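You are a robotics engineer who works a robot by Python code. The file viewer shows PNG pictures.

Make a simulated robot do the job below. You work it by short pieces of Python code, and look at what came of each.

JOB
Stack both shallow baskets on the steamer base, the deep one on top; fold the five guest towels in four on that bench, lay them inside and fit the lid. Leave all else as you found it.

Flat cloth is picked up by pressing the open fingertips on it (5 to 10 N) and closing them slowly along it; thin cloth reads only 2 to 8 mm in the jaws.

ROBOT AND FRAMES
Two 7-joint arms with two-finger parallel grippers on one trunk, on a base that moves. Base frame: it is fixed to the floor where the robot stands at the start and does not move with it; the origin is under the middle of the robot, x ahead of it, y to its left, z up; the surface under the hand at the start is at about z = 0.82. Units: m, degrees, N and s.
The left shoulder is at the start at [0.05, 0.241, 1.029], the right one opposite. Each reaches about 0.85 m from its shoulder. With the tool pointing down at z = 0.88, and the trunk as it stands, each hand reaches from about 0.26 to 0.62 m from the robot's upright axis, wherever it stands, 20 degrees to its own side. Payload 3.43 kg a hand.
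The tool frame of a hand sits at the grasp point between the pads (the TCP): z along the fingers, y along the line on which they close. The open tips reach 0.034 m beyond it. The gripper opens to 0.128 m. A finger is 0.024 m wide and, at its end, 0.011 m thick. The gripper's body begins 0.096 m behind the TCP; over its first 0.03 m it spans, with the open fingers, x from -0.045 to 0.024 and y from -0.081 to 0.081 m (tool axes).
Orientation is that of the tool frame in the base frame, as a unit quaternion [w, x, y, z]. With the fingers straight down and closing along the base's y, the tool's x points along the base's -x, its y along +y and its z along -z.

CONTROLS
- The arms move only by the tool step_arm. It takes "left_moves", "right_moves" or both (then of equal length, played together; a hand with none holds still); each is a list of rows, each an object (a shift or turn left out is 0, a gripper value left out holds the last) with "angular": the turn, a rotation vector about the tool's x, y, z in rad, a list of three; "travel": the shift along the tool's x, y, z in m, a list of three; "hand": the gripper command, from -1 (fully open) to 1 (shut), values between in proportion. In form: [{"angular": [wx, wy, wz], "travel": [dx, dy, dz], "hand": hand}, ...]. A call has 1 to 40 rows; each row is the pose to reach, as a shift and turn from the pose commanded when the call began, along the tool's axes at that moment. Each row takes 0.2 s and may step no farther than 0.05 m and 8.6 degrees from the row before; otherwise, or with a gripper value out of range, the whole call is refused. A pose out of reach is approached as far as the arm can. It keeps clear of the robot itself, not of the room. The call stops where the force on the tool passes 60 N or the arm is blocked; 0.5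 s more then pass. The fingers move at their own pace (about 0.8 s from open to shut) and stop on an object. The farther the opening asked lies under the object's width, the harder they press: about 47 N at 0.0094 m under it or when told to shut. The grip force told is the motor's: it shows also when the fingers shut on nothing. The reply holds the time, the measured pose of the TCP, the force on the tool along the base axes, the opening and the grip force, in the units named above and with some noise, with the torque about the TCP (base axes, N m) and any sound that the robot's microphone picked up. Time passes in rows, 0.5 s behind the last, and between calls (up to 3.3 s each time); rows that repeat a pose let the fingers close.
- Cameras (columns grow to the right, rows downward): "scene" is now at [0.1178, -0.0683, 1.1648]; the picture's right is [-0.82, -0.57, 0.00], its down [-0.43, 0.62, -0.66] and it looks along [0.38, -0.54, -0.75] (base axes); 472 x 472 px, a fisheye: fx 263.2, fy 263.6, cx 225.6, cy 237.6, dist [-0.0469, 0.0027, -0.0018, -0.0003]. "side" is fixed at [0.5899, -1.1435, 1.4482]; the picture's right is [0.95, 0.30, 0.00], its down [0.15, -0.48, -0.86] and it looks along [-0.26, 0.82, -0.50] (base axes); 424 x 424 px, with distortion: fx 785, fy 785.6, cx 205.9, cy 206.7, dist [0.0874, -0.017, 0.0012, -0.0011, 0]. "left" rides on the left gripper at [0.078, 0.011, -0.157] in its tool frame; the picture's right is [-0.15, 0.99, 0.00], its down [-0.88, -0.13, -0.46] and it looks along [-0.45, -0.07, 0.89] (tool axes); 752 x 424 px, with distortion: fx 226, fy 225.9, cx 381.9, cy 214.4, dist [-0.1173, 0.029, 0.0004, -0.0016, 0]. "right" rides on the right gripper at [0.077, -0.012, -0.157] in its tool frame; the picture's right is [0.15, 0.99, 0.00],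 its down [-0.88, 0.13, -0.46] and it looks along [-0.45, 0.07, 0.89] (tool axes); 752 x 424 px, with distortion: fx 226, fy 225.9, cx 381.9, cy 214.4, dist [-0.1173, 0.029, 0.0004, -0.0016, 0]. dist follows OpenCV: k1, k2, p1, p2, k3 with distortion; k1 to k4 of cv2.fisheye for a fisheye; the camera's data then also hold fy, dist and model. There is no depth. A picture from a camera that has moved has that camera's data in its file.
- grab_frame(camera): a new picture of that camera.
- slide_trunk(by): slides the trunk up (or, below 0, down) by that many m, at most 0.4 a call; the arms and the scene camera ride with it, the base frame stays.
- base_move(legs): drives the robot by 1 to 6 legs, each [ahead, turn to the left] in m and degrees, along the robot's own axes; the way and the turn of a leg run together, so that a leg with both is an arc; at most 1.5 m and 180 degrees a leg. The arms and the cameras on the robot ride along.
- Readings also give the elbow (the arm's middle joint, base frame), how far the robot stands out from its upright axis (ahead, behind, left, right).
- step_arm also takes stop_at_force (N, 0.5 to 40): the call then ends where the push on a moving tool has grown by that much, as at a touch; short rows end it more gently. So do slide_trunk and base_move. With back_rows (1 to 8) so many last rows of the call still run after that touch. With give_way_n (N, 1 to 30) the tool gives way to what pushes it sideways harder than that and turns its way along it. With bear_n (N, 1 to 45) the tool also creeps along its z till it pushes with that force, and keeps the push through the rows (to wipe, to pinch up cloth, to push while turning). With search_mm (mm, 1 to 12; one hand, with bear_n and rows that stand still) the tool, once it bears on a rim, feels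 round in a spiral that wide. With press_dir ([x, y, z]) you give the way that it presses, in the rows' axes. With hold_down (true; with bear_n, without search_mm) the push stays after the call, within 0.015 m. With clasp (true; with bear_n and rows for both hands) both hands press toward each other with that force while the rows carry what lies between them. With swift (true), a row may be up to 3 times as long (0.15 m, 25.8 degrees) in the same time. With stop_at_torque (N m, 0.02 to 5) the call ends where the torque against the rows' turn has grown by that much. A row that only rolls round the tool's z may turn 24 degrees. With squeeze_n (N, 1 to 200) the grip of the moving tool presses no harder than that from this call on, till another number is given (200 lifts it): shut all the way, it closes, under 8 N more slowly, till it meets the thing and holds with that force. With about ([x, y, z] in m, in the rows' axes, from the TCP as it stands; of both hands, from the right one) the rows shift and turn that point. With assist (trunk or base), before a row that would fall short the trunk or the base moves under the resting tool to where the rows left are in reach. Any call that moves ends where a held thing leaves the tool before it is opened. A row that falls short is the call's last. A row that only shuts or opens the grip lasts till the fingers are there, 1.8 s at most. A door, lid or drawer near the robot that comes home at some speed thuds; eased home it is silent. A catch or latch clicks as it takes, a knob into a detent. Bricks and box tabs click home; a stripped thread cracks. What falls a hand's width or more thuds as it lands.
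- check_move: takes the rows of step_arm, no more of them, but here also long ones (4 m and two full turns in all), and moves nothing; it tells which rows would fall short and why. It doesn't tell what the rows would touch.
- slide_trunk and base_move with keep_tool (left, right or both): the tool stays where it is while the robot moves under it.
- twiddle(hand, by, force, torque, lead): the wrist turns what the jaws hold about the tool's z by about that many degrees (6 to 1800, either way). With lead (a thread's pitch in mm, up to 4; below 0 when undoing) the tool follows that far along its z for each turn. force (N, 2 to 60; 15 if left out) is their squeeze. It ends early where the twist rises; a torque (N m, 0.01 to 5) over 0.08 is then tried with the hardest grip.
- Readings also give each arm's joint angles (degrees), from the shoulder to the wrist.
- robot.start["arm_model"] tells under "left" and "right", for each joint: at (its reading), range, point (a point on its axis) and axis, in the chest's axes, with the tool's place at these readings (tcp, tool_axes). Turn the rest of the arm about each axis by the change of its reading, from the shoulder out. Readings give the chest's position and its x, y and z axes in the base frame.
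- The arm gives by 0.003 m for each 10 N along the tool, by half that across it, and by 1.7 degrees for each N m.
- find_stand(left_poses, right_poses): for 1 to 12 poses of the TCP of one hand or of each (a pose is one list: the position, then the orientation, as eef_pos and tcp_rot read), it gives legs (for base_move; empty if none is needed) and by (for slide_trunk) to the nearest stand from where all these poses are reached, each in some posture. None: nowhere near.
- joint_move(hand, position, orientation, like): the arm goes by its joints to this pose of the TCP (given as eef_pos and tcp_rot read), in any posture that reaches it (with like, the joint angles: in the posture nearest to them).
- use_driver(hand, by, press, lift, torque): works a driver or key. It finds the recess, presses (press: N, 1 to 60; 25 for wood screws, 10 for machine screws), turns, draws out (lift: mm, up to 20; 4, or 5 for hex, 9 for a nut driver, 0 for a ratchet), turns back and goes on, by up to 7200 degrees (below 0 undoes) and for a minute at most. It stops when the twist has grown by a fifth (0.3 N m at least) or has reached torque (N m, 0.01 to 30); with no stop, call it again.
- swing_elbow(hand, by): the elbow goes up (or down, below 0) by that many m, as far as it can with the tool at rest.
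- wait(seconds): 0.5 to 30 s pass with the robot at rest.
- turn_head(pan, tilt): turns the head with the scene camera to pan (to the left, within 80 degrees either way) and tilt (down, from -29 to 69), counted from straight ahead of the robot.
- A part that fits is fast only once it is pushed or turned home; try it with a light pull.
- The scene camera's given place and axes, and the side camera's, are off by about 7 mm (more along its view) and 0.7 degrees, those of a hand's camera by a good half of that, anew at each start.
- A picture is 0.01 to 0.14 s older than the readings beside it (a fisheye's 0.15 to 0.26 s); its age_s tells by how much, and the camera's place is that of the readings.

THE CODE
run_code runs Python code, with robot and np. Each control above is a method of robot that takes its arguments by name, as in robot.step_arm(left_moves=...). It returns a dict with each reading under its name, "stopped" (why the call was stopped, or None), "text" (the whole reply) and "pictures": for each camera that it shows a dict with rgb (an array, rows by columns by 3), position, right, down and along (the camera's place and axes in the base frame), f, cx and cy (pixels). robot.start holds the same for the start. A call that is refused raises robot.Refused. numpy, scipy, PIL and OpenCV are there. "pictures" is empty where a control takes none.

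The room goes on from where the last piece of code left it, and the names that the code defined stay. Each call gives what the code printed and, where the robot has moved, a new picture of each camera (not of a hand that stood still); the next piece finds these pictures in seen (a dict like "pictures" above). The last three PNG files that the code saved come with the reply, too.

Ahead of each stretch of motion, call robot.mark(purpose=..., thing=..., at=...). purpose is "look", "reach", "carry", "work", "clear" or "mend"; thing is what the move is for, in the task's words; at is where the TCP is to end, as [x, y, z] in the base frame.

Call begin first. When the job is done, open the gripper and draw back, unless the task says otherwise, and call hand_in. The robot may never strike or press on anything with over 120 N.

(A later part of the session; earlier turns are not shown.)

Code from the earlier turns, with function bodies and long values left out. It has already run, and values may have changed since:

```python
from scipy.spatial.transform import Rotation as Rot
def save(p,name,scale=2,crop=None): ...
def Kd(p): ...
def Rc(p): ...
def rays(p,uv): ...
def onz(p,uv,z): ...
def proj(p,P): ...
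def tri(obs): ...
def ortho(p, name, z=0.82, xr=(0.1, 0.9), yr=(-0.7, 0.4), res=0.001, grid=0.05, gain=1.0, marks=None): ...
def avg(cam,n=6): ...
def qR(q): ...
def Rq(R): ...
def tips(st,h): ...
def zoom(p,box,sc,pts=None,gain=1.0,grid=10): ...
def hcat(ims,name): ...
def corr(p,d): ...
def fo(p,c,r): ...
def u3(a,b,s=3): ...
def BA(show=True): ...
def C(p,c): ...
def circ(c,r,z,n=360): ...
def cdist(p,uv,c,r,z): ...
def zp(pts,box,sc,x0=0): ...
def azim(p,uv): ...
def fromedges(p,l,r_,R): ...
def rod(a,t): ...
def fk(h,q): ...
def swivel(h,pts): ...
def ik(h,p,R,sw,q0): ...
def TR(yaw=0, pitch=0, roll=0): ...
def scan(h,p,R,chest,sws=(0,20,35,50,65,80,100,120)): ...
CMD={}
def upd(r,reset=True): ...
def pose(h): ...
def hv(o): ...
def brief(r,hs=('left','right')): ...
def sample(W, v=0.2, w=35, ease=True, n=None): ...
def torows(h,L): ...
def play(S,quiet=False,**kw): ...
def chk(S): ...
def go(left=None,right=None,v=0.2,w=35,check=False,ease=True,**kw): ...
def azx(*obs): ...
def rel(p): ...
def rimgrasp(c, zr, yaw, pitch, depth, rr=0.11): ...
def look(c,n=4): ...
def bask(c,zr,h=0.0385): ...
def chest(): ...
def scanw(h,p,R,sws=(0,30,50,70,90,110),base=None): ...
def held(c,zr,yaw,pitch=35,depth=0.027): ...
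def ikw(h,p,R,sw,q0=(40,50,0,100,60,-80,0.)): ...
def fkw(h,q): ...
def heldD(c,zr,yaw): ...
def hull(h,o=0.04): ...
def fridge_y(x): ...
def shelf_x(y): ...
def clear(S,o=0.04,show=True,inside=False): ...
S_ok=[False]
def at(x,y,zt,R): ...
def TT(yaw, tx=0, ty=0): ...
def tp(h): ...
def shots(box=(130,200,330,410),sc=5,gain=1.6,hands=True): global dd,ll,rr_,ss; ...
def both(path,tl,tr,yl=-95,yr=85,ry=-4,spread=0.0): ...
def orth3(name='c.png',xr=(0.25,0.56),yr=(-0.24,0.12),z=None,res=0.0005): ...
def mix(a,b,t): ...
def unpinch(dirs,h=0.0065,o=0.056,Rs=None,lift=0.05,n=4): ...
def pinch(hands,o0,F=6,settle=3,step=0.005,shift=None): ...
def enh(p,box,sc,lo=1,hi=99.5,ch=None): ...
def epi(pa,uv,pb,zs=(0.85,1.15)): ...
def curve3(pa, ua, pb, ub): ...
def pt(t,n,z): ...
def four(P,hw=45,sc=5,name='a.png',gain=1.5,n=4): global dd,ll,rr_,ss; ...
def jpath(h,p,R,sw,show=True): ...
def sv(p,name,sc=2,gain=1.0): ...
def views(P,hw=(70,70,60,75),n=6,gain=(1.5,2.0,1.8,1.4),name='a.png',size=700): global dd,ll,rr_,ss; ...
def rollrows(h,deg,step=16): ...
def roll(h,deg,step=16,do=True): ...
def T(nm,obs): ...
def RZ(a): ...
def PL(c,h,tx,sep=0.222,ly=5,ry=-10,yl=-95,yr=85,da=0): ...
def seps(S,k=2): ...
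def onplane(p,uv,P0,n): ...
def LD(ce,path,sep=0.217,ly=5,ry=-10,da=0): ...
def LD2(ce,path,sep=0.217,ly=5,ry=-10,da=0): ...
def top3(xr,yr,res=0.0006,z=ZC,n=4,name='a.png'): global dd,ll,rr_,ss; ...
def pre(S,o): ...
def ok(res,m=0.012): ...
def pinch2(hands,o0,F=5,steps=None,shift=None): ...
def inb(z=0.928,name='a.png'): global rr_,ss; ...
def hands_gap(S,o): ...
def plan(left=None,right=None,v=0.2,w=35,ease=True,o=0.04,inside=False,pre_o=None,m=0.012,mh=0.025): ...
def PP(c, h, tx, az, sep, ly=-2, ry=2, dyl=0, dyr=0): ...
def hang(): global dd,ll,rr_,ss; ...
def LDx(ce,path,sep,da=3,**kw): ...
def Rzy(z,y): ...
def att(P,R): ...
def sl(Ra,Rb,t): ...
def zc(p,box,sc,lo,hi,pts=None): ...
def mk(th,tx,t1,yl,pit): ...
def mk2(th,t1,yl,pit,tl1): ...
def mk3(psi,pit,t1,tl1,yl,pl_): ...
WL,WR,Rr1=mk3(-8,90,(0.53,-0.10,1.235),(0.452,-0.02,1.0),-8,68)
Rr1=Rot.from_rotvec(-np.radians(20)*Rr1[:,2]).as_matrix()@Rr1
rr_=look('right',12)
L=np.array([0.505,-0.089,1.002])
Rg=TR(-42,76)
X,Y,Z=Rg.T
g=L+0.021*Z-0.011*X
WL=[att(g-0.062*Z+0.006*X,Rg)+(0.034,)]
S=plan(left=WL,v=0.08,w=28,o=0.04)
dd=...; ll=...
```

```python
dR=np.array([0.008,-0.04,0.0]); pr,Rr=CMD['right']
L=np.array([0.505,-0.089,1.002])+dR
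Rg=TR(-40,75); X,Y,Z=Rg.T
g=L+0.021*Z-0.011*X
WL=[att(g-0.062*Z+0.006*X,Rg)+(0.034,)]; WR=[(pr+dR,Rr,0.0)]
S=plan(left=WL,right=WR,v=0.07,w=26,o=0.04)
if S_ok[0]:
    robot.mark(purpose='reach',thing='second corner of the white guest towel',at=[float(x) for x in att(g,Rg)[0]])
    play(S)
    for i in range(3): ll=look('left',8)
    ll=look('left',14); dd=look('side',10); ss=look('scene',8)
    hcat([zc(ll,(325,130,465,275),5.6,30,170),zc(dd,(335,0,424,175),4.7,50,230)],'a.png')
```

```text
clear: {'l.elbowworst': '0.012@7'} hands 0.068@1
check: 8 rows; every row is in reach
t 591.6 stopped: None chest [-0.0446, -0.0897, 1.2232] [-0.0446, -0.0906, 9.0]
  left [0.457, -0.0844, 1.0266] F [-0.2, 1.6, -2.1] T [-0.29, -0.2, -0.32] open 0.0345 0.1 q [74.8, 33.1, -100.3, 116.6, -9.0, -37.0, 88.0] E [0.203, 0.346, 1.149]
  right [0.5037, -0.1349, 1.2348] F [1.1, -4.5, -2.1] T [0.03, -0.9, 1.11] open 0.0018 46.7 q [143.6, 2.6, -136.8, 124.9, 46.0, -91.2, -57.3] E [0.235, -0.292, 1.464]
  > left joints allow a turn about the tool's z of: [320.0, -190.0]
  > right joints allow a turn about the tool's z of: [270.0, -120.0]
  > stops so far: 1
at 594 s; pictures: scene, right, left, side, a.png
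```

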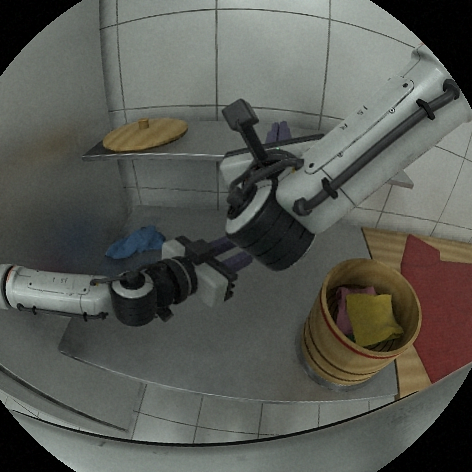

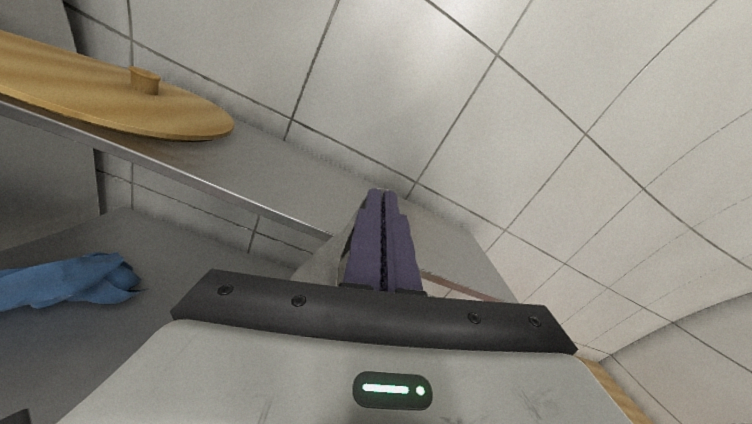

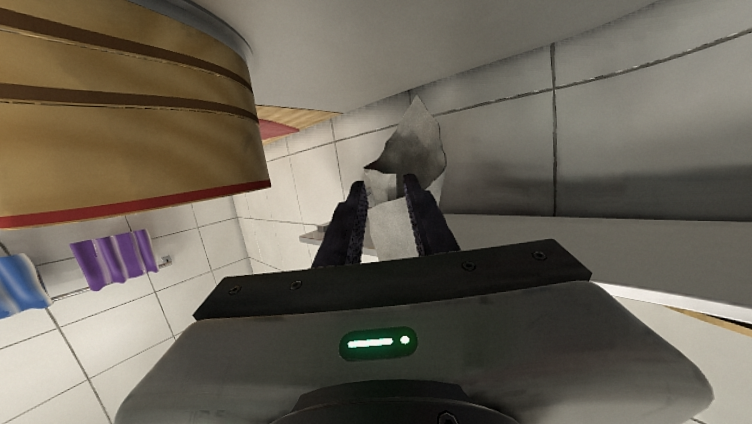

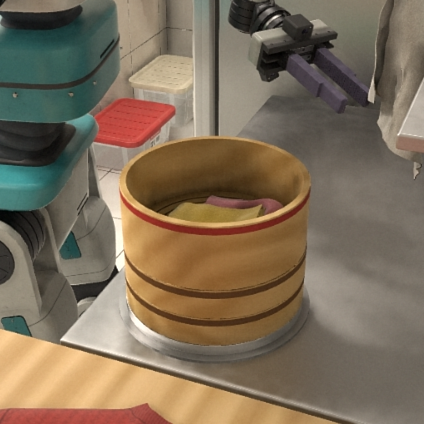

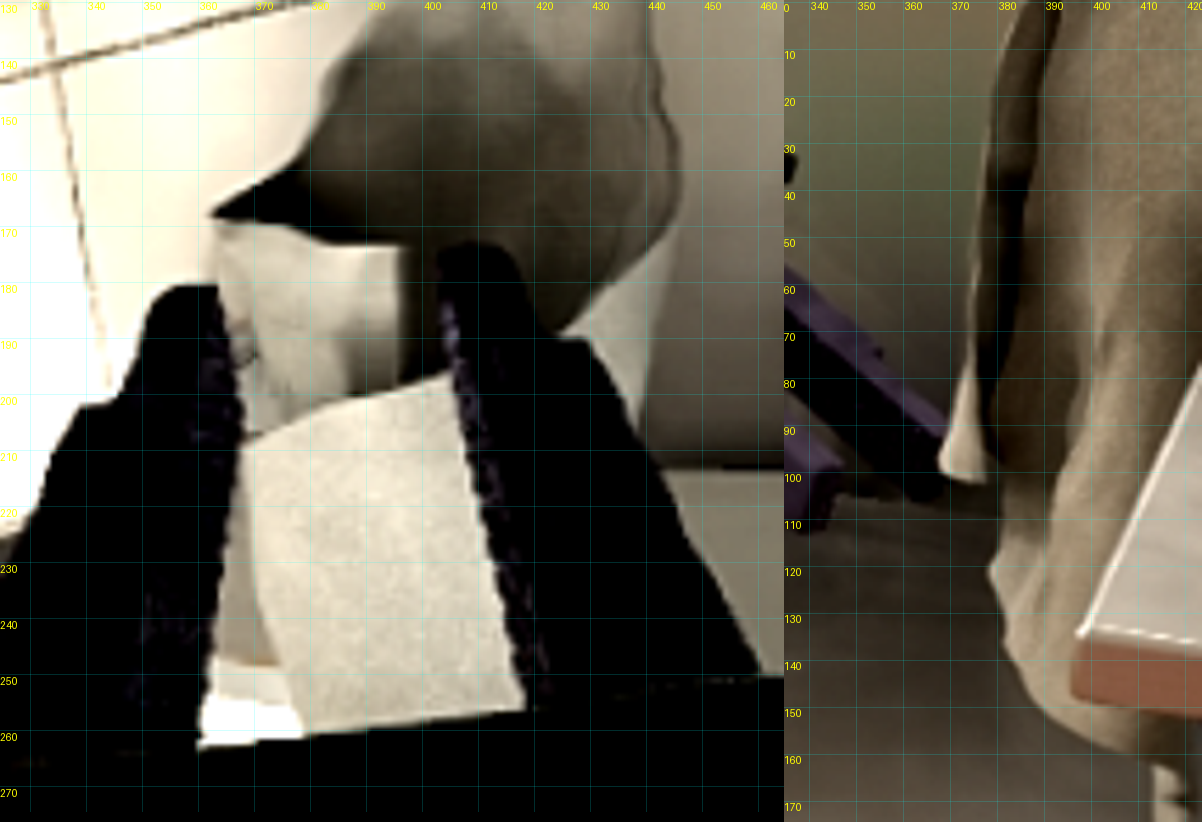

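```python
pr,Rr=pose('right')[:2]; pl,Rl=pose('left')[:2]
A=tp('right')-0.024*Rr[:,2]+0.009*Rr[:,0]
for nm,ob in dict(outer=[(ll,(368,209)),(dd,(377,102))],inner=[(ll,(396,173)),(dd,(377.3,121))],outerfold=[(ll,(404,196)),(dd,(367,99))]).items():
    P=np.array(T(nm,ob)); print('   dist',np.linalg.norm(P-A).round(4),'tool',(Rl.T@(P-tp('left'))).round(4))
print(curve3(ll,[(368,209),(370,225),(372,240),(376,252),(379,260)],dd,[(377,102),(375,90),(374,75),(375,55),(377,30),(380,12),(386,0)]))
print(A)
rr_=look('right',14)
hcat([zc(rr_,(320,178,430,292),7.5,25,140),zc(dd,(355,0,424,170),5,25,170)],'a.png')
```

```text
outer [ 0.5174 -0.1691  1.0463] [0.0007 0.0007] | ll [368.3 209.5] rr [360.6 340. ] ss [284.8 220.2] dd [376.9 102.5]
   dist 0.2002 tool [-0.045  -0.026   0.0582]
inner [ 0.5183 -0.1212  1.0028] [0.0032 0.0032] | ll [394.2 170.5] rr [315.3 349.7] ss [259.8 234.8] dd [378.4 118.8]
   dist 0.2408 tool [0.0047 0.0114 0.0404]
outerfold [ 0.4987 -0.0987  1.024 ] [0.0031 0.0031] | ll [402.4 193.1] rr [301.7 353.6] ss [249.9 232.9] dd [367.7  96.8]
   dist 0.2225 tool [-0.0083  0.016   0.0063]
[[ 5.1740e-01 -1.6910e-01  1.0463e+00  7.0000e-04]
 [ 5.1250e-01 -1.6500e-01  1.0645e+00  1.0000e-04]
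 [ 5.0920e-01 -1.6200e-01  1.0825e+00  0.0000e+00]
 [ 5.0780e-01 -1.5660e-01  1.0968e+00  0.0000e+00]
 [ 5.0690e-01 -1.5250e-01  1.1062e+00  1.0000e-04]]
[ 0.51402937 -0.13329485  1.24326922]
at 595 s; pictures: a.png
```

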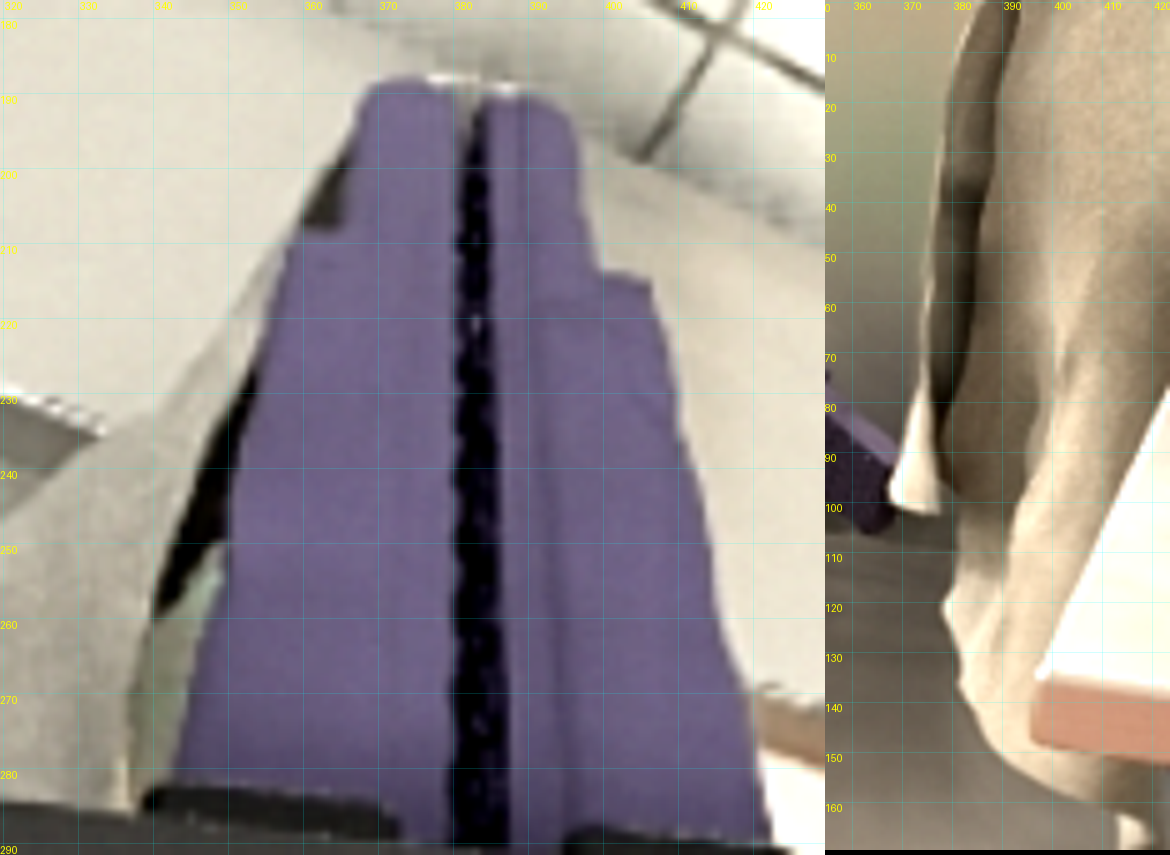

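```python
print(curve3(rr_,[(320,260),(317,272),(315.5,285)],dd,[(374,75),(375,55),(377,30),(380,12),(386,0),(395,-25),(405,-45)]))
print(curve3(rr_,[(303,262),(290,280)],dd,[(374,75),(375,55),(377,30),(380,12),(386,0),(395,-25),(405,-45)]))
for P in [(0.5174,-0.1691,1.0463),(0.5078,-0.1566,1.0968),(0.507,-0.14,1.13),(0.51,-0.125,1.15),(0.5183,-0.1212,1.003),(0.518,-0.125,1.1),(0.518,-0.13,1.17),(0.52,-0.133,1.21)]:
    print(P,proj(rr_,np.array(P)).round(0),proj(dd,np.array(P)).round(0),proj(ll,np.array(P)).round(0))
for uv in [(365,195),(350,216),(335,236),(320,260),(315.5,285),(338,252),(333,285)]:
    print(uv,[onplane(rr_,uv,np.array([x,0,0]),np.array([1.,0,0])).round(3) for x in (0.51,0.54,0.57)])
```

```text
[[ 0.5115 -0.1076  1.1719  0.    ]
 [ 0.5084 -0.1094  1.1601  0.    ]
 [ 0.5041 -0.1127  1.1484  0.    ]]
[[ 5.0980e-01 -9.4600e-02  1.1655e+00  1.0000e-04]
 [ 5.0380e-01 -9.0000e-02  1.1461e+00  0.0000e+00]]
(0.5174, -0.1691, 1.0463) [[333. 340.]] [[377. 103.]] [[368. 209.]]
(0.5078, -0.1566, 1.0968) [[339. 323.]] [[375.  61.]] [[376. 252.]]
(0.507, -0.14, 1.13) [[336. 302.]] [[378.  32.]] [[389. 280.]]
(0.51, -0.125, 1.15) [[329. 283.]] [[384.  13.]] [[403. 297.]]
(0.5183, -0.1212, 1.003) [[285. 350.]] [[378. 119.]] [[394. 171.]]
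(0.518, -0.125, 1.1) [[313. 307.]] [[386.  52.]] [[402. 256.]]
(0.518, -0.13, 1.17) [[343. 264.]] [[392.  -1.]] [[405. 306.]]
(0.52, -0.133, 1.21) [[364. 232.]] [[397. -33.]] [[407. 330.]]
(365, 195) [array([[ 0.51 , -0.115,  1.246]]), array([[ 0.54 , -0.123,  1.234]]), array([[ 0.57 , -0.131,  1.222]])]
(350, 216) [array([[ 0.51 , -0.112,  1.225]]), array([[ 0.54 , -0.12 ,  1.208]]), array([[ 0.57 , -0.128,  1.192]])]
(335, 236) [array([[ 0.51 , -0.109,  1.202]]), array([[ 0.54 , -0.116,  1.182]]), array([[ 0.57 , -0.123,  1.161]])]
(320, 260) [array([[ 0.51 , -0.107,  1.173]]), array([[ 0.54 , -0.114,  1.147]]), array([[ 0.57, -0.12,  1.12]])]
(315.5, 285) [array([[ 0.51 , -0.114,  1.142]]), array([[ 0.54 , -0.122,  1.109]]), array([[ 0.57 , -0.13 ,  1.077]])]
(338, 252) [array([[ 0.51 , -0.118,  1.188]]), array([[ 0.54 , -0.127,  1.164]]), array([[ 0.57 , -0.135,  1.141]])]
(333, 285) [array([[ 0.51 , -0.129,  1.148]]), array([[ 0.54 , -0.14 ,  1.117]]), array([[ 0.57 , -0.151,  1.085]])]
at 595 s; pictures: none, as the robot has not moved
```

```python
ll=look('left',14); dd=look('side',10)
hcat([zc(ll,(352,155,452,225),10,15,150),zc(dd,(360,85,410,165),8.7,25,190)],'a.png')
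pl,Rl=pose('left')[:2]
for uv in [(368,209),(380,202),(392,199),(404,196),(425,189)]:
    for dv in [(377,102),(372,101),(367,99)]:
        P,res=tri([(ll,uv),(dd,dv)])[:2]
        if max(res)<0.0025: print(uv,dv,P.round(4),np.round(res,4),(Rl.T@(P-tp('left'))).round(4))
print('inner')
r=curve3(ll,[(396,173),(389,173),(381,172.5),(376,170),(363,168)],dd,[(379,112),(377.3,121),(380,130),(381,139),(388,151),(398,157),(408,160)])
for q_ in r: print(q_.round(4),(Rl.T@(q_[:3]-tp('left'))).round(4))
```

```text
(368, 209) (377, 102) [ 0.5174 -0.1688  1.0463] [0.0007 0.0007] [-0.0449 -0.0259  0.0581]
(368, 209) (372, 101) [ 0.5103 -0.1614  1.0442] [0.0004 0.0004] [-0.0402 -0.0247  0.0488]
(368, 209) (367, 99) [ 0.5029 -0.1531  1.0425] [0.0007 0.0007] [-0.0357 -0.0232  0.0386]
(380, 202) (377, 102) [ 0.5157 -0.1453  1.0368] [0.0004 0.0004] [-0.0315 -0.0089  0.0446]
(380, 202) (372, 101) [ 0.5085 -0.1386  1.035 ] [0.0001 0.0001] [-0.0273 -0.0083  0.0356]
(380, 202) (367, 99) [ 0.501  -0.1311  1.0336] [0.0005 0.0005] [-0.0232 -0.0075  0.0257]
(392, 199) (377, 102) [ 0.5147 -0.1269  1.0313] [0.0016 0.0016] [-0.0231  0.0046  0.0338]
(392, 199) (372, 101) [ 0.5075 -0.1208  1.0297] [0.0018 0.0018] [-0.0191  0.0046  0.0251]
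(392, 199) (367, 99) [ 0.4998 -0.114   1.0286] [0.0014 0.0014] [-0.0153  0.0049  0.0155]
inner
[ 0.5175 -0.1184  1.0055  0.    ] [0.0026 0.0131 0.0373]
[ 0.5179 -0.1283  1.0048  0.    ] [0.0016 0.0058 0.0439]
[ 0.521  -0.1427  1.0034  0.    ] [ 0.     -0.0033  0.0556]
[ 0.5247 -0.1535  1.      0.    ] [ 0.0008 -0.0091  0.0659]
[ 0.5676 -0.2211  0.9953  0.    ] [-0.0142 -0.0332  0.1409]
at 595 s; pictures: a.png
```

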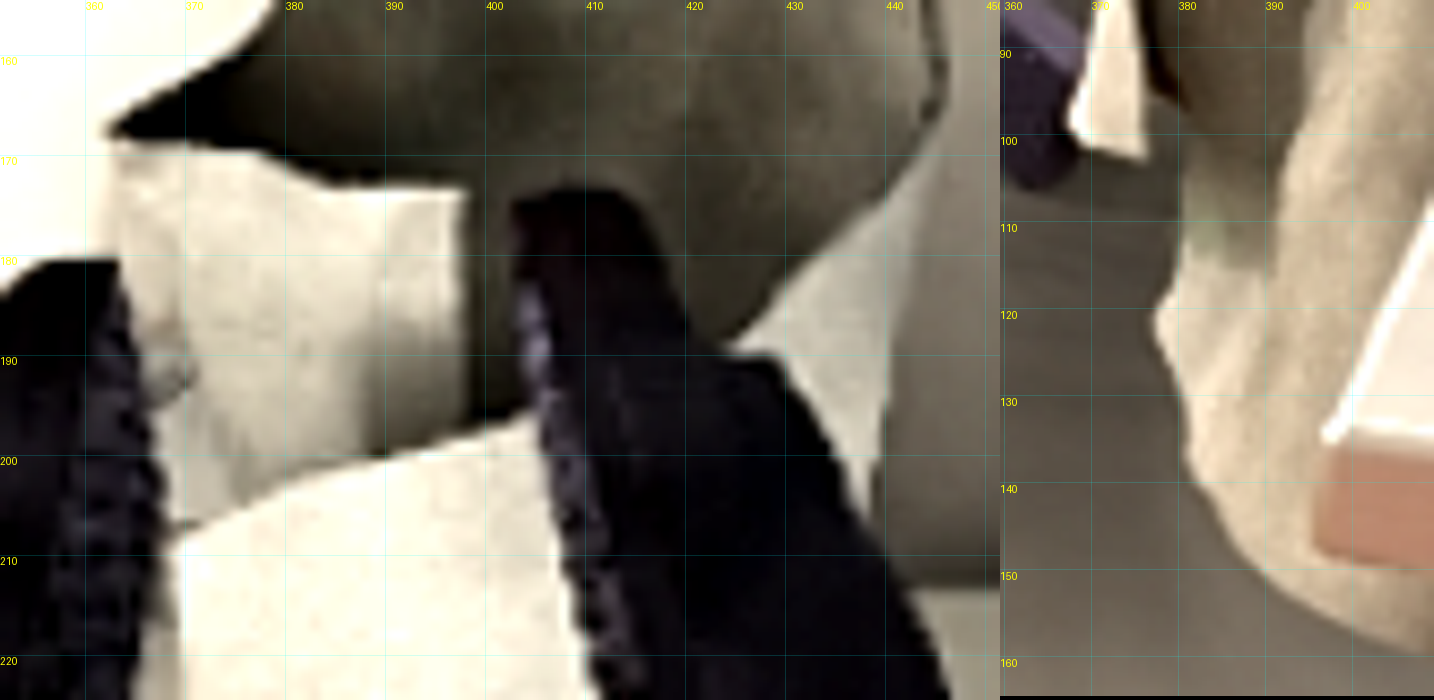

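```python
ll0=ll
R2=TR(-54,94)
WL=[at(0.492,-0.108,1.0,TR(-46,85))+(0.036,), at(0.511,-0.12,0.992,R2)+(0.036,)]
S=plan(left=WL,v=0.06,w=24,o=0.04)
if S_ok[0]:
    play(S)
    for i in range(2): ll=look('left',8)
    ll=look('left',14); dd=look('side',10)
    hcat([zc(ll,(335,150,455,270),7,15,160),zc(dd,(350,70,420,170),8.4,25,190)],'a.png')
```

```text
clear: {'l.bench': '0.054@6', 'l.elbowworst': '0.011@1'} hands 0.089@1
check: 6 rows; every row is in reach
t 596.2 stopped: None chest [-0.0445, -0.0897, 1.2239] [-0.0446, -0.0905, 9.0]
  left [0.4896, -0.0936, 0.9896] F [-1.0, 1.5, -2.3] T [-0.06, -0.18, -0.19] open 0.0345 0.0 q [27.1, 19.1, -47.9, 89.6, -59.7, 18.1, 93.8] E [0.102, 0.265, 0.965]
  > left joints allow a turn about the tool's z of: [270.0, -180.0]
  > stops so far: 1
at 596 s; pictures: scene, left, side, a.png
```

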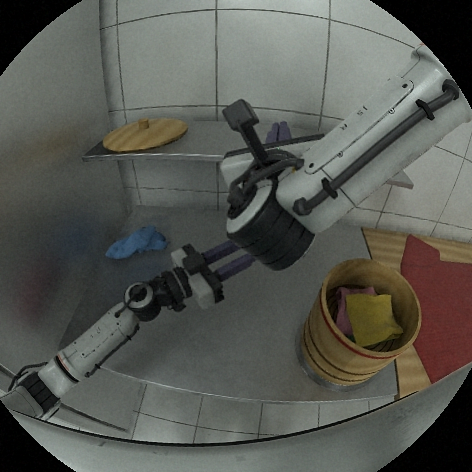

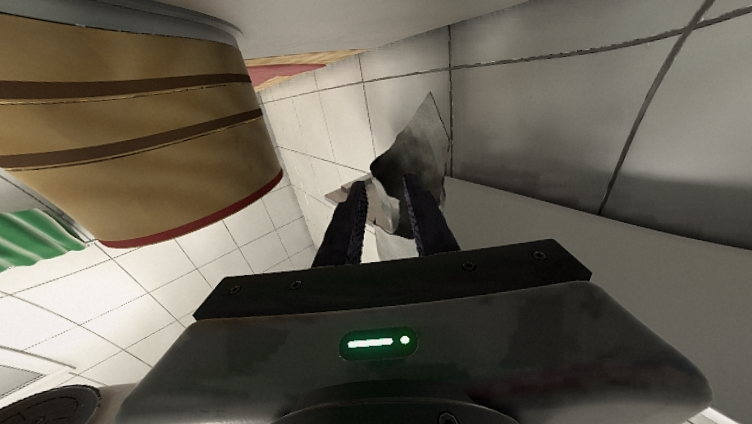

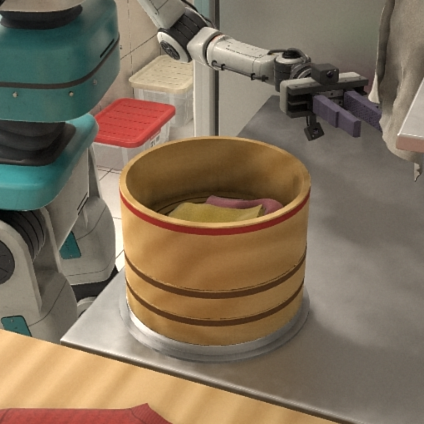

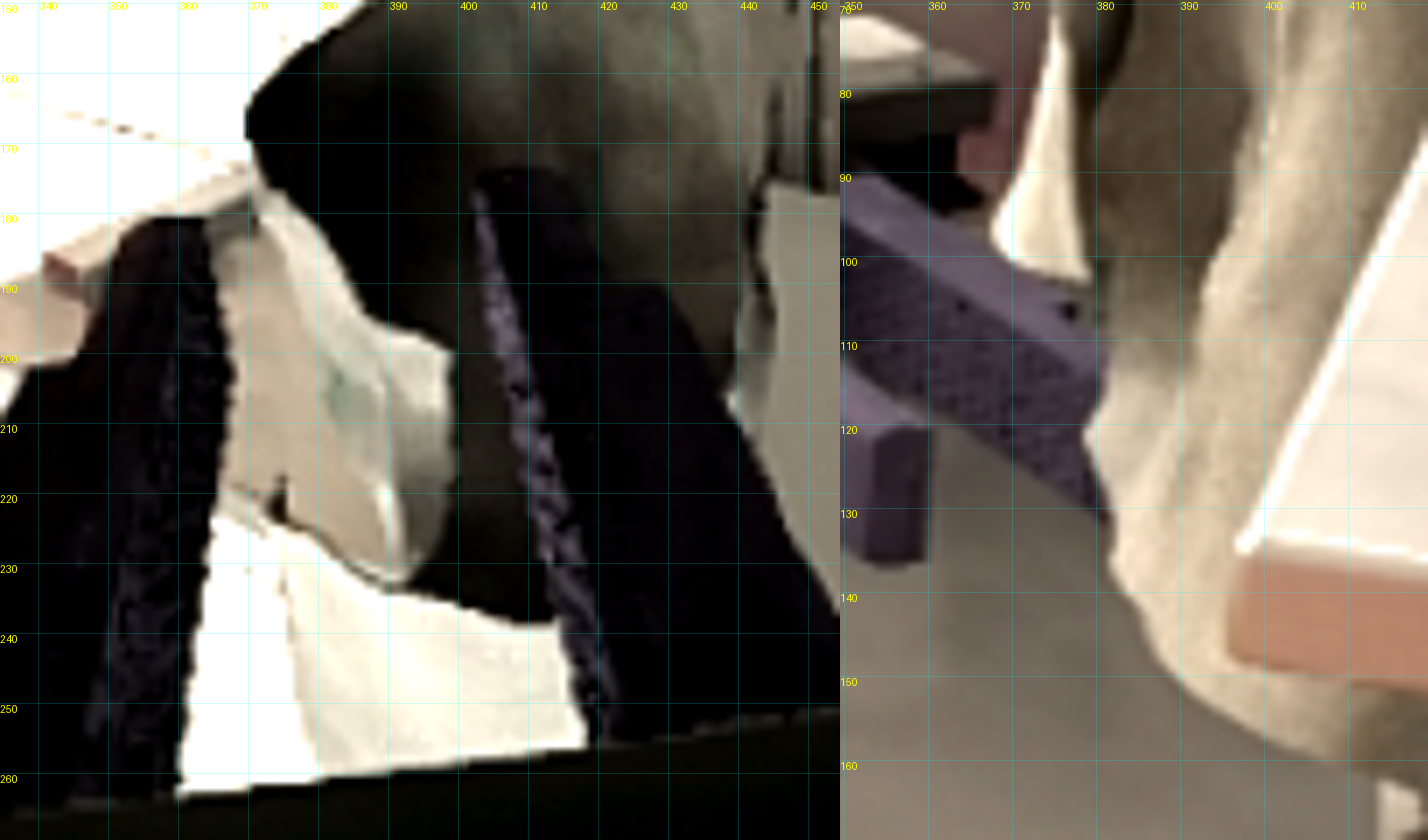

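```python
pl,Rl=pose('left')[:2]
def tt(ob):
    P,res=tri(ob)[:2]; print(P.round(4),np.round(res,4),'tool',(Rl.T@(P-tp('left'))).round(4)); return P
L=tt([(ll0,(397.5,173)),(ll,(399,200))])
r=curve3(ll0,[(397.5,173),(390,173),(383,172.5),(377,170),(368,168.5)],ll,[(399,200),(393,197),(387,195),(384,189),(380,182),(372,176)])
for q_ in r: print(q_.round(4),(Rl.T@(q_[:3]-tp('left'))).round(4))
print('up')
r=curve3(ll0,[(397.5,173),(397.5,182),(398,190),(398,197)],ll,[(399,200),(399.5,210),(399,220),(396,230),(393,234)])
for q_ in r: print(q_.round(4),(Rl.T@(q_[:3]-tp('left'))).round(4))
print('outer')
r=curve3(ll0,[(368,209),(380,202),(392,199),(404,196)],ll,[(374,224),(380,227),(388,233),(398,235.5),(408,238.5),(414,238.5),(430,236)])
for q_ in r: print(q_.round(4),(Rl.T@(q_[:3]-tp('left'))).round(4))
```

```text
[ 0.5217 -0.1186  1.0063] [0.001 0.001] tool [-0.014   0.0113  0.0061]
[ 0.5213 -0.1194  1.0058  0.    ] [-0.0135  0.0105  0.0065]
[ 0.52   -0.1287  1.005   0.    ] [-0.0122  0.004   0.0132]
[ 0.5233 -0.1418  1.0037  0.    ] [-0.01   -0.001   0.0256]
[ 0.528  -0.155   1.0002  0.    ] [-0.0056 -0.0049  0.0388]
[ 0.5288 -0.1706  0.997   0.    ] [-0.0014 -0.0133  0.0517]
up
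[ 5.2170e-01 -1.1860e-01  1.0063e+00  1.0000e-03] [-0.014   0.0113  0.0061]
[ 0.529  -0.1272  1.0162  0.    ] [-0.0231  0.0121  0.018 ]
[ 0.5284 -0.1274  1.0251  0.    ] [-0.032   0.0115  0.0185]
[ 0.5267 -0.1272  1.0328  0.    ] [-0.0398  0.0102  0.0178]
outer
[ 0.509  -0.1567  1.0443  0.0027] [-0.0502 -0.0215  0.0321]
[ 0.5024 -0.1328  1.0335  0.    ] [-0.041  -0.0128  0.0082]
[ 0.4994 -0.1128  1.0297  0.    ] [-0.0385 -0.0035 -0.01  ]
[ 0.5008 -0.0986  1.0271  0.    ] [-0.0367  0.006  -0.0208]
at 596 s; pictures: none, as the robot has not moved
```

```python
pl,Rl=CMD['left']; t0=tp('left'); X,Y,Z=Rl.T
R3=TR(-57,91)
WL=[att(t0+0.022*Z+0.005*Y-0.004*X,sl(Rl,R3,0.5))+(0.036,),att(t0+0.031*Z+0.005*Y-0.0215*X,R3)+(0.036,)]
S=plan(left=WL,v=0.05,w=24,o=0.04)
if S_ok[0]:
    play(S)
    for i in range(2): ll=look('left',8)
    ll1=ll=look('left',14); dd=look('side',10)
    hcat([zc(ll,(335,150,455,270),7,10,150),zc(dd,(350,70,420,170),8.4,25,190)],'a.png')
```

```text
clear: {'l.bench': '0.056@1', 'l.elbowworst': '0.042@1'} hands 0.120@6
check: 6 rows; every row is in reach
t 597.9 stopped: None chest [-0.0445, -0.0897, 1.2238] [-0.0446, -0.0906, 9.0]
  left [0.5115, -0.1144, 1.0152] F [-0.6, 1.0, -2.3] T [-0.07, -0.15, -0.17] open 0.0345 0.0 q [39.1, 19.6, -56.6, 86.5, -60.8, 16.0, 104.2] E [0.15, 0.273, 1.0]
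  > left joints allow a turn about the tool's z of: [280.0, -170.0]
  > stops so far: 1
at 598 s; pictures: scene, left, side, a.png
```

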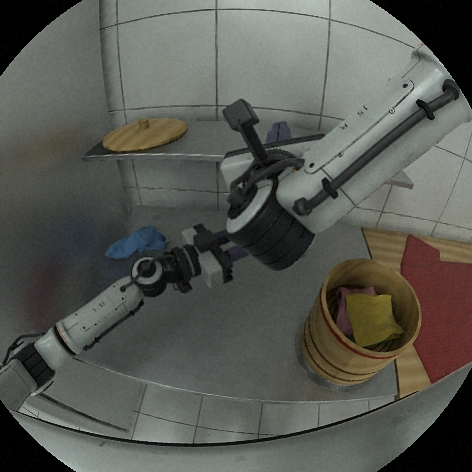

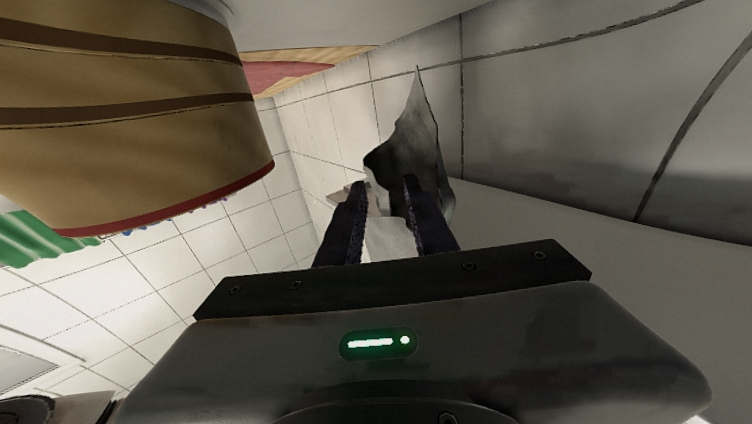

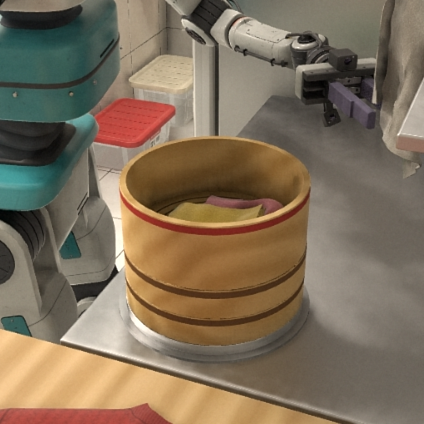

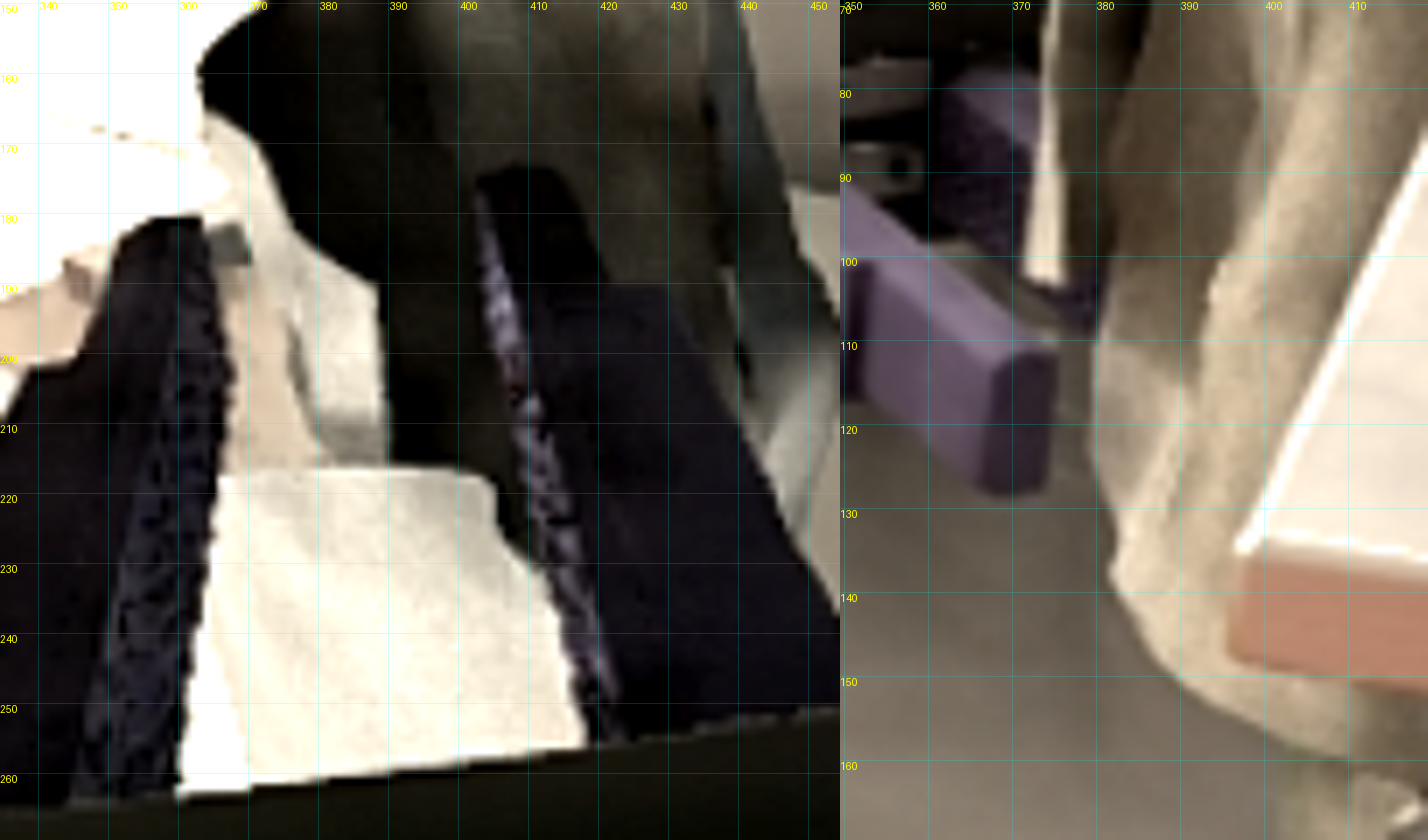

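```python
pl,Rl=pose('left')[:2]; t0=tp('left')
for x in (0.012,0.0,-0.012):
    print(x,[proj(ll,t0+Rl@np.array([x,0.0,z])).round(0)[0].tolist() for z in (0,-0.01,-0.02,-0.03,-0.04)])
print('old corner',proj(ll,L),(Rl.T@(L-t0)).round(4))
P=onz(ll,(388,190),1.0063); print(P,(Rl.T@(np.ravel(P)-t0)).round(4))
tt([(ll,(364,218)),(dd,(376.5,103))]); tt([(ll,(385,216.3)),(dd,(371.5,102.5))]); tt([(ll,(403,218)),(dd,(371.5,102.5))])
```

```text
0.012 [[383.0, 177.0], [383.0, 181.0], [383.0, 185.0], [383.0, 189.0], [383.0, 194.0]]
0.0 [[385.0, 190.0], [385.0, 194.0], [385.0, 198.0], [385.0, 203.0], [385.0, 209.0]]
-0.012 [[386.0, 202.0], [387.0, 206.0], [387.0, 211.0], [387.0, 217.0], [387.0, 223.0]]
old corner [[391.18898912 189.54351322]] [ 0.0091  0.0063 -0.0252]
[[ 0.51954705 -0.11997249  1.0063    ]] [ 0.0091  0.0038 -0.0251]
[ 0.5163 -0.1694  1.0479] [0.0021 0.0021] tool [-0.0315 -0.026   0.0155]
[ 0.5056 -0.1066  1.0194] [0.0002 0.0002] tool [-0.0044 -0.0008 -0.0437]
[ 0.5032 -0.0798  1.0086] [0.0003 0.0003] tool [ 0.0058  0.0118 -0.0677]
at 598 s; pictures: none, as the robot has not moved
```

```python
pl,Rl=CMD['left']; t0=tp('left'); X,Y,Z=Rl.T
R4=TR(-57,96)
w=att(t0+0.002*X-0.001*Z,R4)
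S={'left':[(w[0]*0.6+pl*0.4,sl(Rl,R4,0.6),0.036),(w[0],R4,0.0),(w[0],R4,0.0),(w[0],R4,0.0)]}
play(S)
ll=look('left',14); dd=look('side',10)
hcat([zc(ll,(335,150,455,270),7,10,150),zc(dd,(350,70,420,170),8.4,25,190)],'a.png')
```

```text
t 599.5 stopped: None chest [-0.0445, -0.0898, 1.2238] [-0.0446, -0.0906, 9.0]
  left [0.5096, -0.1148, 1.0109] F [-0.4, 1.5, -2.6] T [-0.2, -0.15, -0.38] open 0.0018 46.8 q [31.1, 13.9, -46.7, 83.4, -57.4, 22.7, 91.2] E [0.127, 0.241, 0.97]
  > left_mean force: [-0.37, 1.6, -2.04]
  > right_mean force: [0.41, -5.07, -1.85]
  > left joints allow a turn about the tool's z of: [270.0, -170.0]
  > stops so far: 1
at 600 s; pictures: scene, left, side, a.png
```

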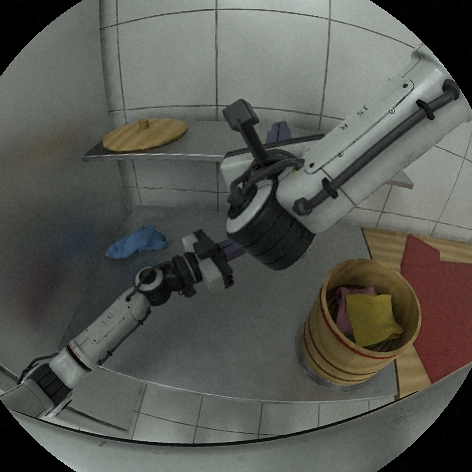

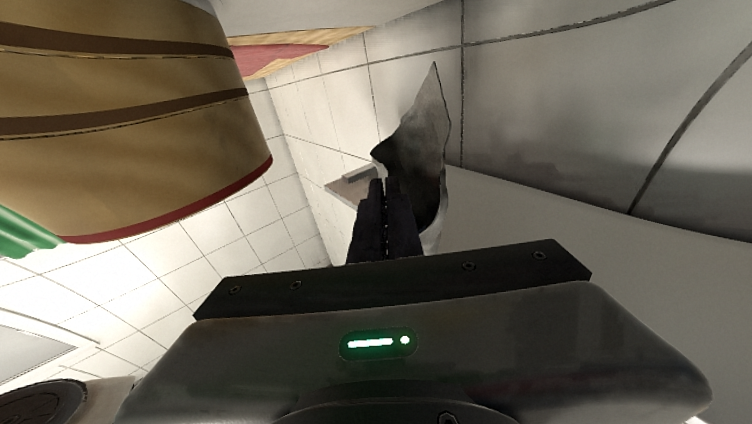

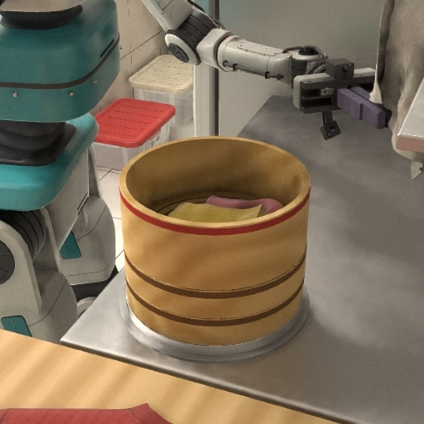

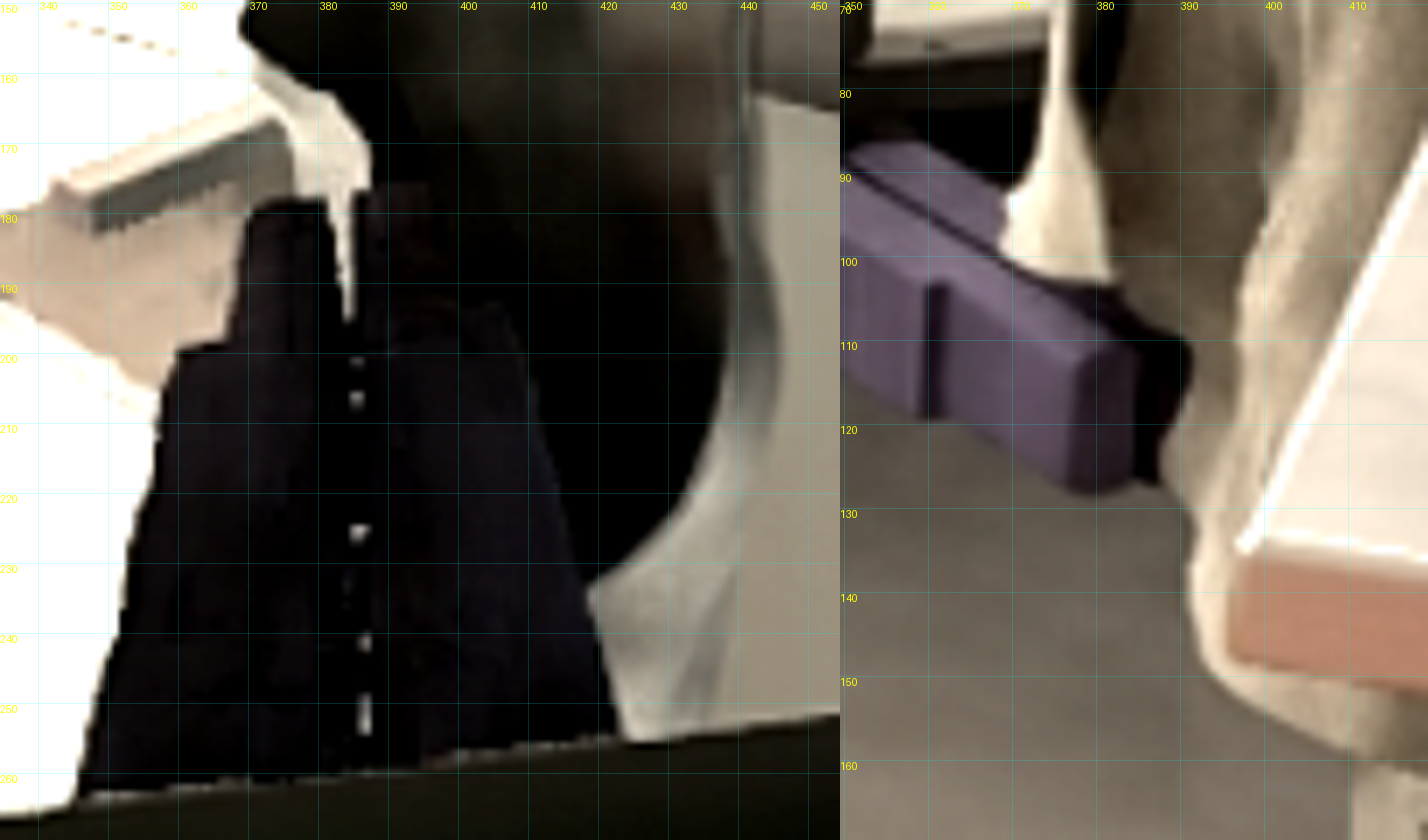

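```python
KW=dict(ly=4,ry=-6,yl=-90); sep=0.224
fl,fr=PL([0.335,-0.02],0.264,10,sep=sep,da=3,**KW)
Rl=CMD['left'][1]; Rr=CMD['right'][1]
WL=[at(0.475,-0.135,1.022,TR(-50,82))+(0.0,),at(0.435,-0.085,1.04,TR(-54,56))+(0.0,),at(0.39,0.01,1.065,sl(TR(-54,56),fl[1],0.55))+(0.0,),tuple(fl[:2])+(0.0,)]
WR=[at(0.538,-0.15,1.215,sl(Rr,fr[1],0.14))+(0.0,),at(0.515,-0.155,1.185,sl(Rr,fr[1],0.42))+(0.0,),at(0.44,-0.15,1.135,sl(Rr,fr[1],0.74))+(0.0,),tuple(fr[:2])+(0.0,)]
S=plan(left=WL,right=WR,v=0.15,w=38,o=0.004)
seps(S,1)
print([sl(Rr,fr[1],t)[:,2].round(2).tolist() for t in (0.14,0.42,0.74)],[(-sl(Rr,fr[1],t)[:,0]).round(2).tolist() for t in (0.14,0.42,0.74)])
```

```text
clear: {'l.elbowworst': '-0.016@9'} hands 0.063@10
check: 17 rows; every row is in reach
TOO NEAR {('left', 'elbowworst'): (np.float64(-0.01563612726670377), 9)}
NOT OK
[0.215, 0.207, 0.201, 0.194, 0.189, 0.183, 0.179, 0.176, 0.173, 0.172, 0.174, 0.179, 0.186, 0.194, 0.204, 0.216, 0.222]
[[0.94, -0.3, -0.14], [0.75, -0.46, -0.48], [0.42, -0.37, -0.83]] [[-0.18, -0.11, -0.98], [-0.31, 0.39, -0.87], [-0.21, 0.85, -0.49]]
at 600 s; pictures: scene, side
```

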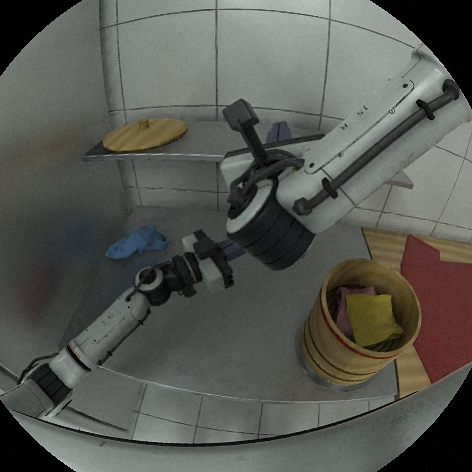

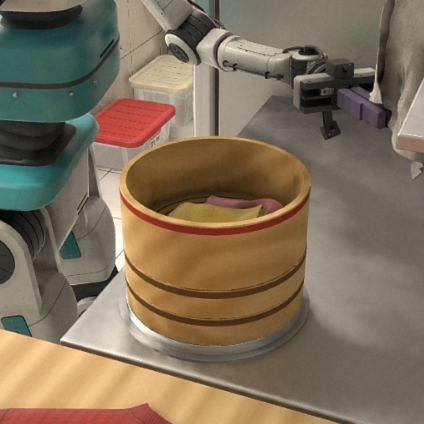

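```python
WL=[at(0.478,-0.14,1.022,TR(-48,80))+(0.0,),at(0.435,-0.10,1.04,TR(-50,50))+(0.0,),at(0.405,-0.03,1.055,TR(-55,27))+(0.0,)]
Rm=TT(128,28,-10)
WR=[at(0.538,-0.15,1.215,sl(Rr,Rm,0.22))+(0.0,),at(0.525,-0.152,1.185,sl(Rr,Rm,0.62))+(0.0,),at(0.485,-0.152,1.15,Rm)+(0.0,)]
S=plan(left=WL,right=WR,v=0.13,w=38,o=0.004)
seps(S,1)
if S_ok[0]:
    robot.mark(purpose='work',thing='white guest towel',at=[float(x) for x in (fl[0]+fr[0])/2])
    play(S)
    for i in range(2): ll=look('left',8)
    views(np.array([0.46,-0.09,1.0]),hw=(130,130,90,110),gain=(1.5,1.4,1.8,1.3))
```

```text
clear: {'l.elbowworst': '0.010@6'} hands 0.072@8
check: 12 rows; every row is in reach
[0.216, 0.208, 0.201, 0.194, 0.188, 0.183, 0.178, 0.175, 0.172, 0.171, 0.173, 0.174]
t 604.6 stopped: None chest [-0.0446, -0.0899, 1.2242] [-0.0446, -0.0906, 9.0]
  left [0.3952, -0.018, 1.0857] F [-0.2, -1.4, 1.1] T [0.35, 0.14, 0.19] open 0.0018 47.3 q [92.1, 31.8, -79.1, 110.3, 88.7, -74.5, 15.8] E [0.218, 0.342, 1.238]
  right [0.469, -0.1466, 1.1798] F [0.1, -0.2, -1.4] T [0.17, -0.27, 0.23] open 0.0018 47.3 q [132.4, 23.6, -111.3, 101.7, 98.1, -86.0, -48.0] E [0.274, -0.394, 1.416]
  > left joints allow a turn about the tool's z of: [180.0, -150.0]
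  > right joints allow a turn about the tool's z of: [230.0, -120.0]
  > stops so far: 1
at 607 s; pictures: scene, right, left, side, a.png
```

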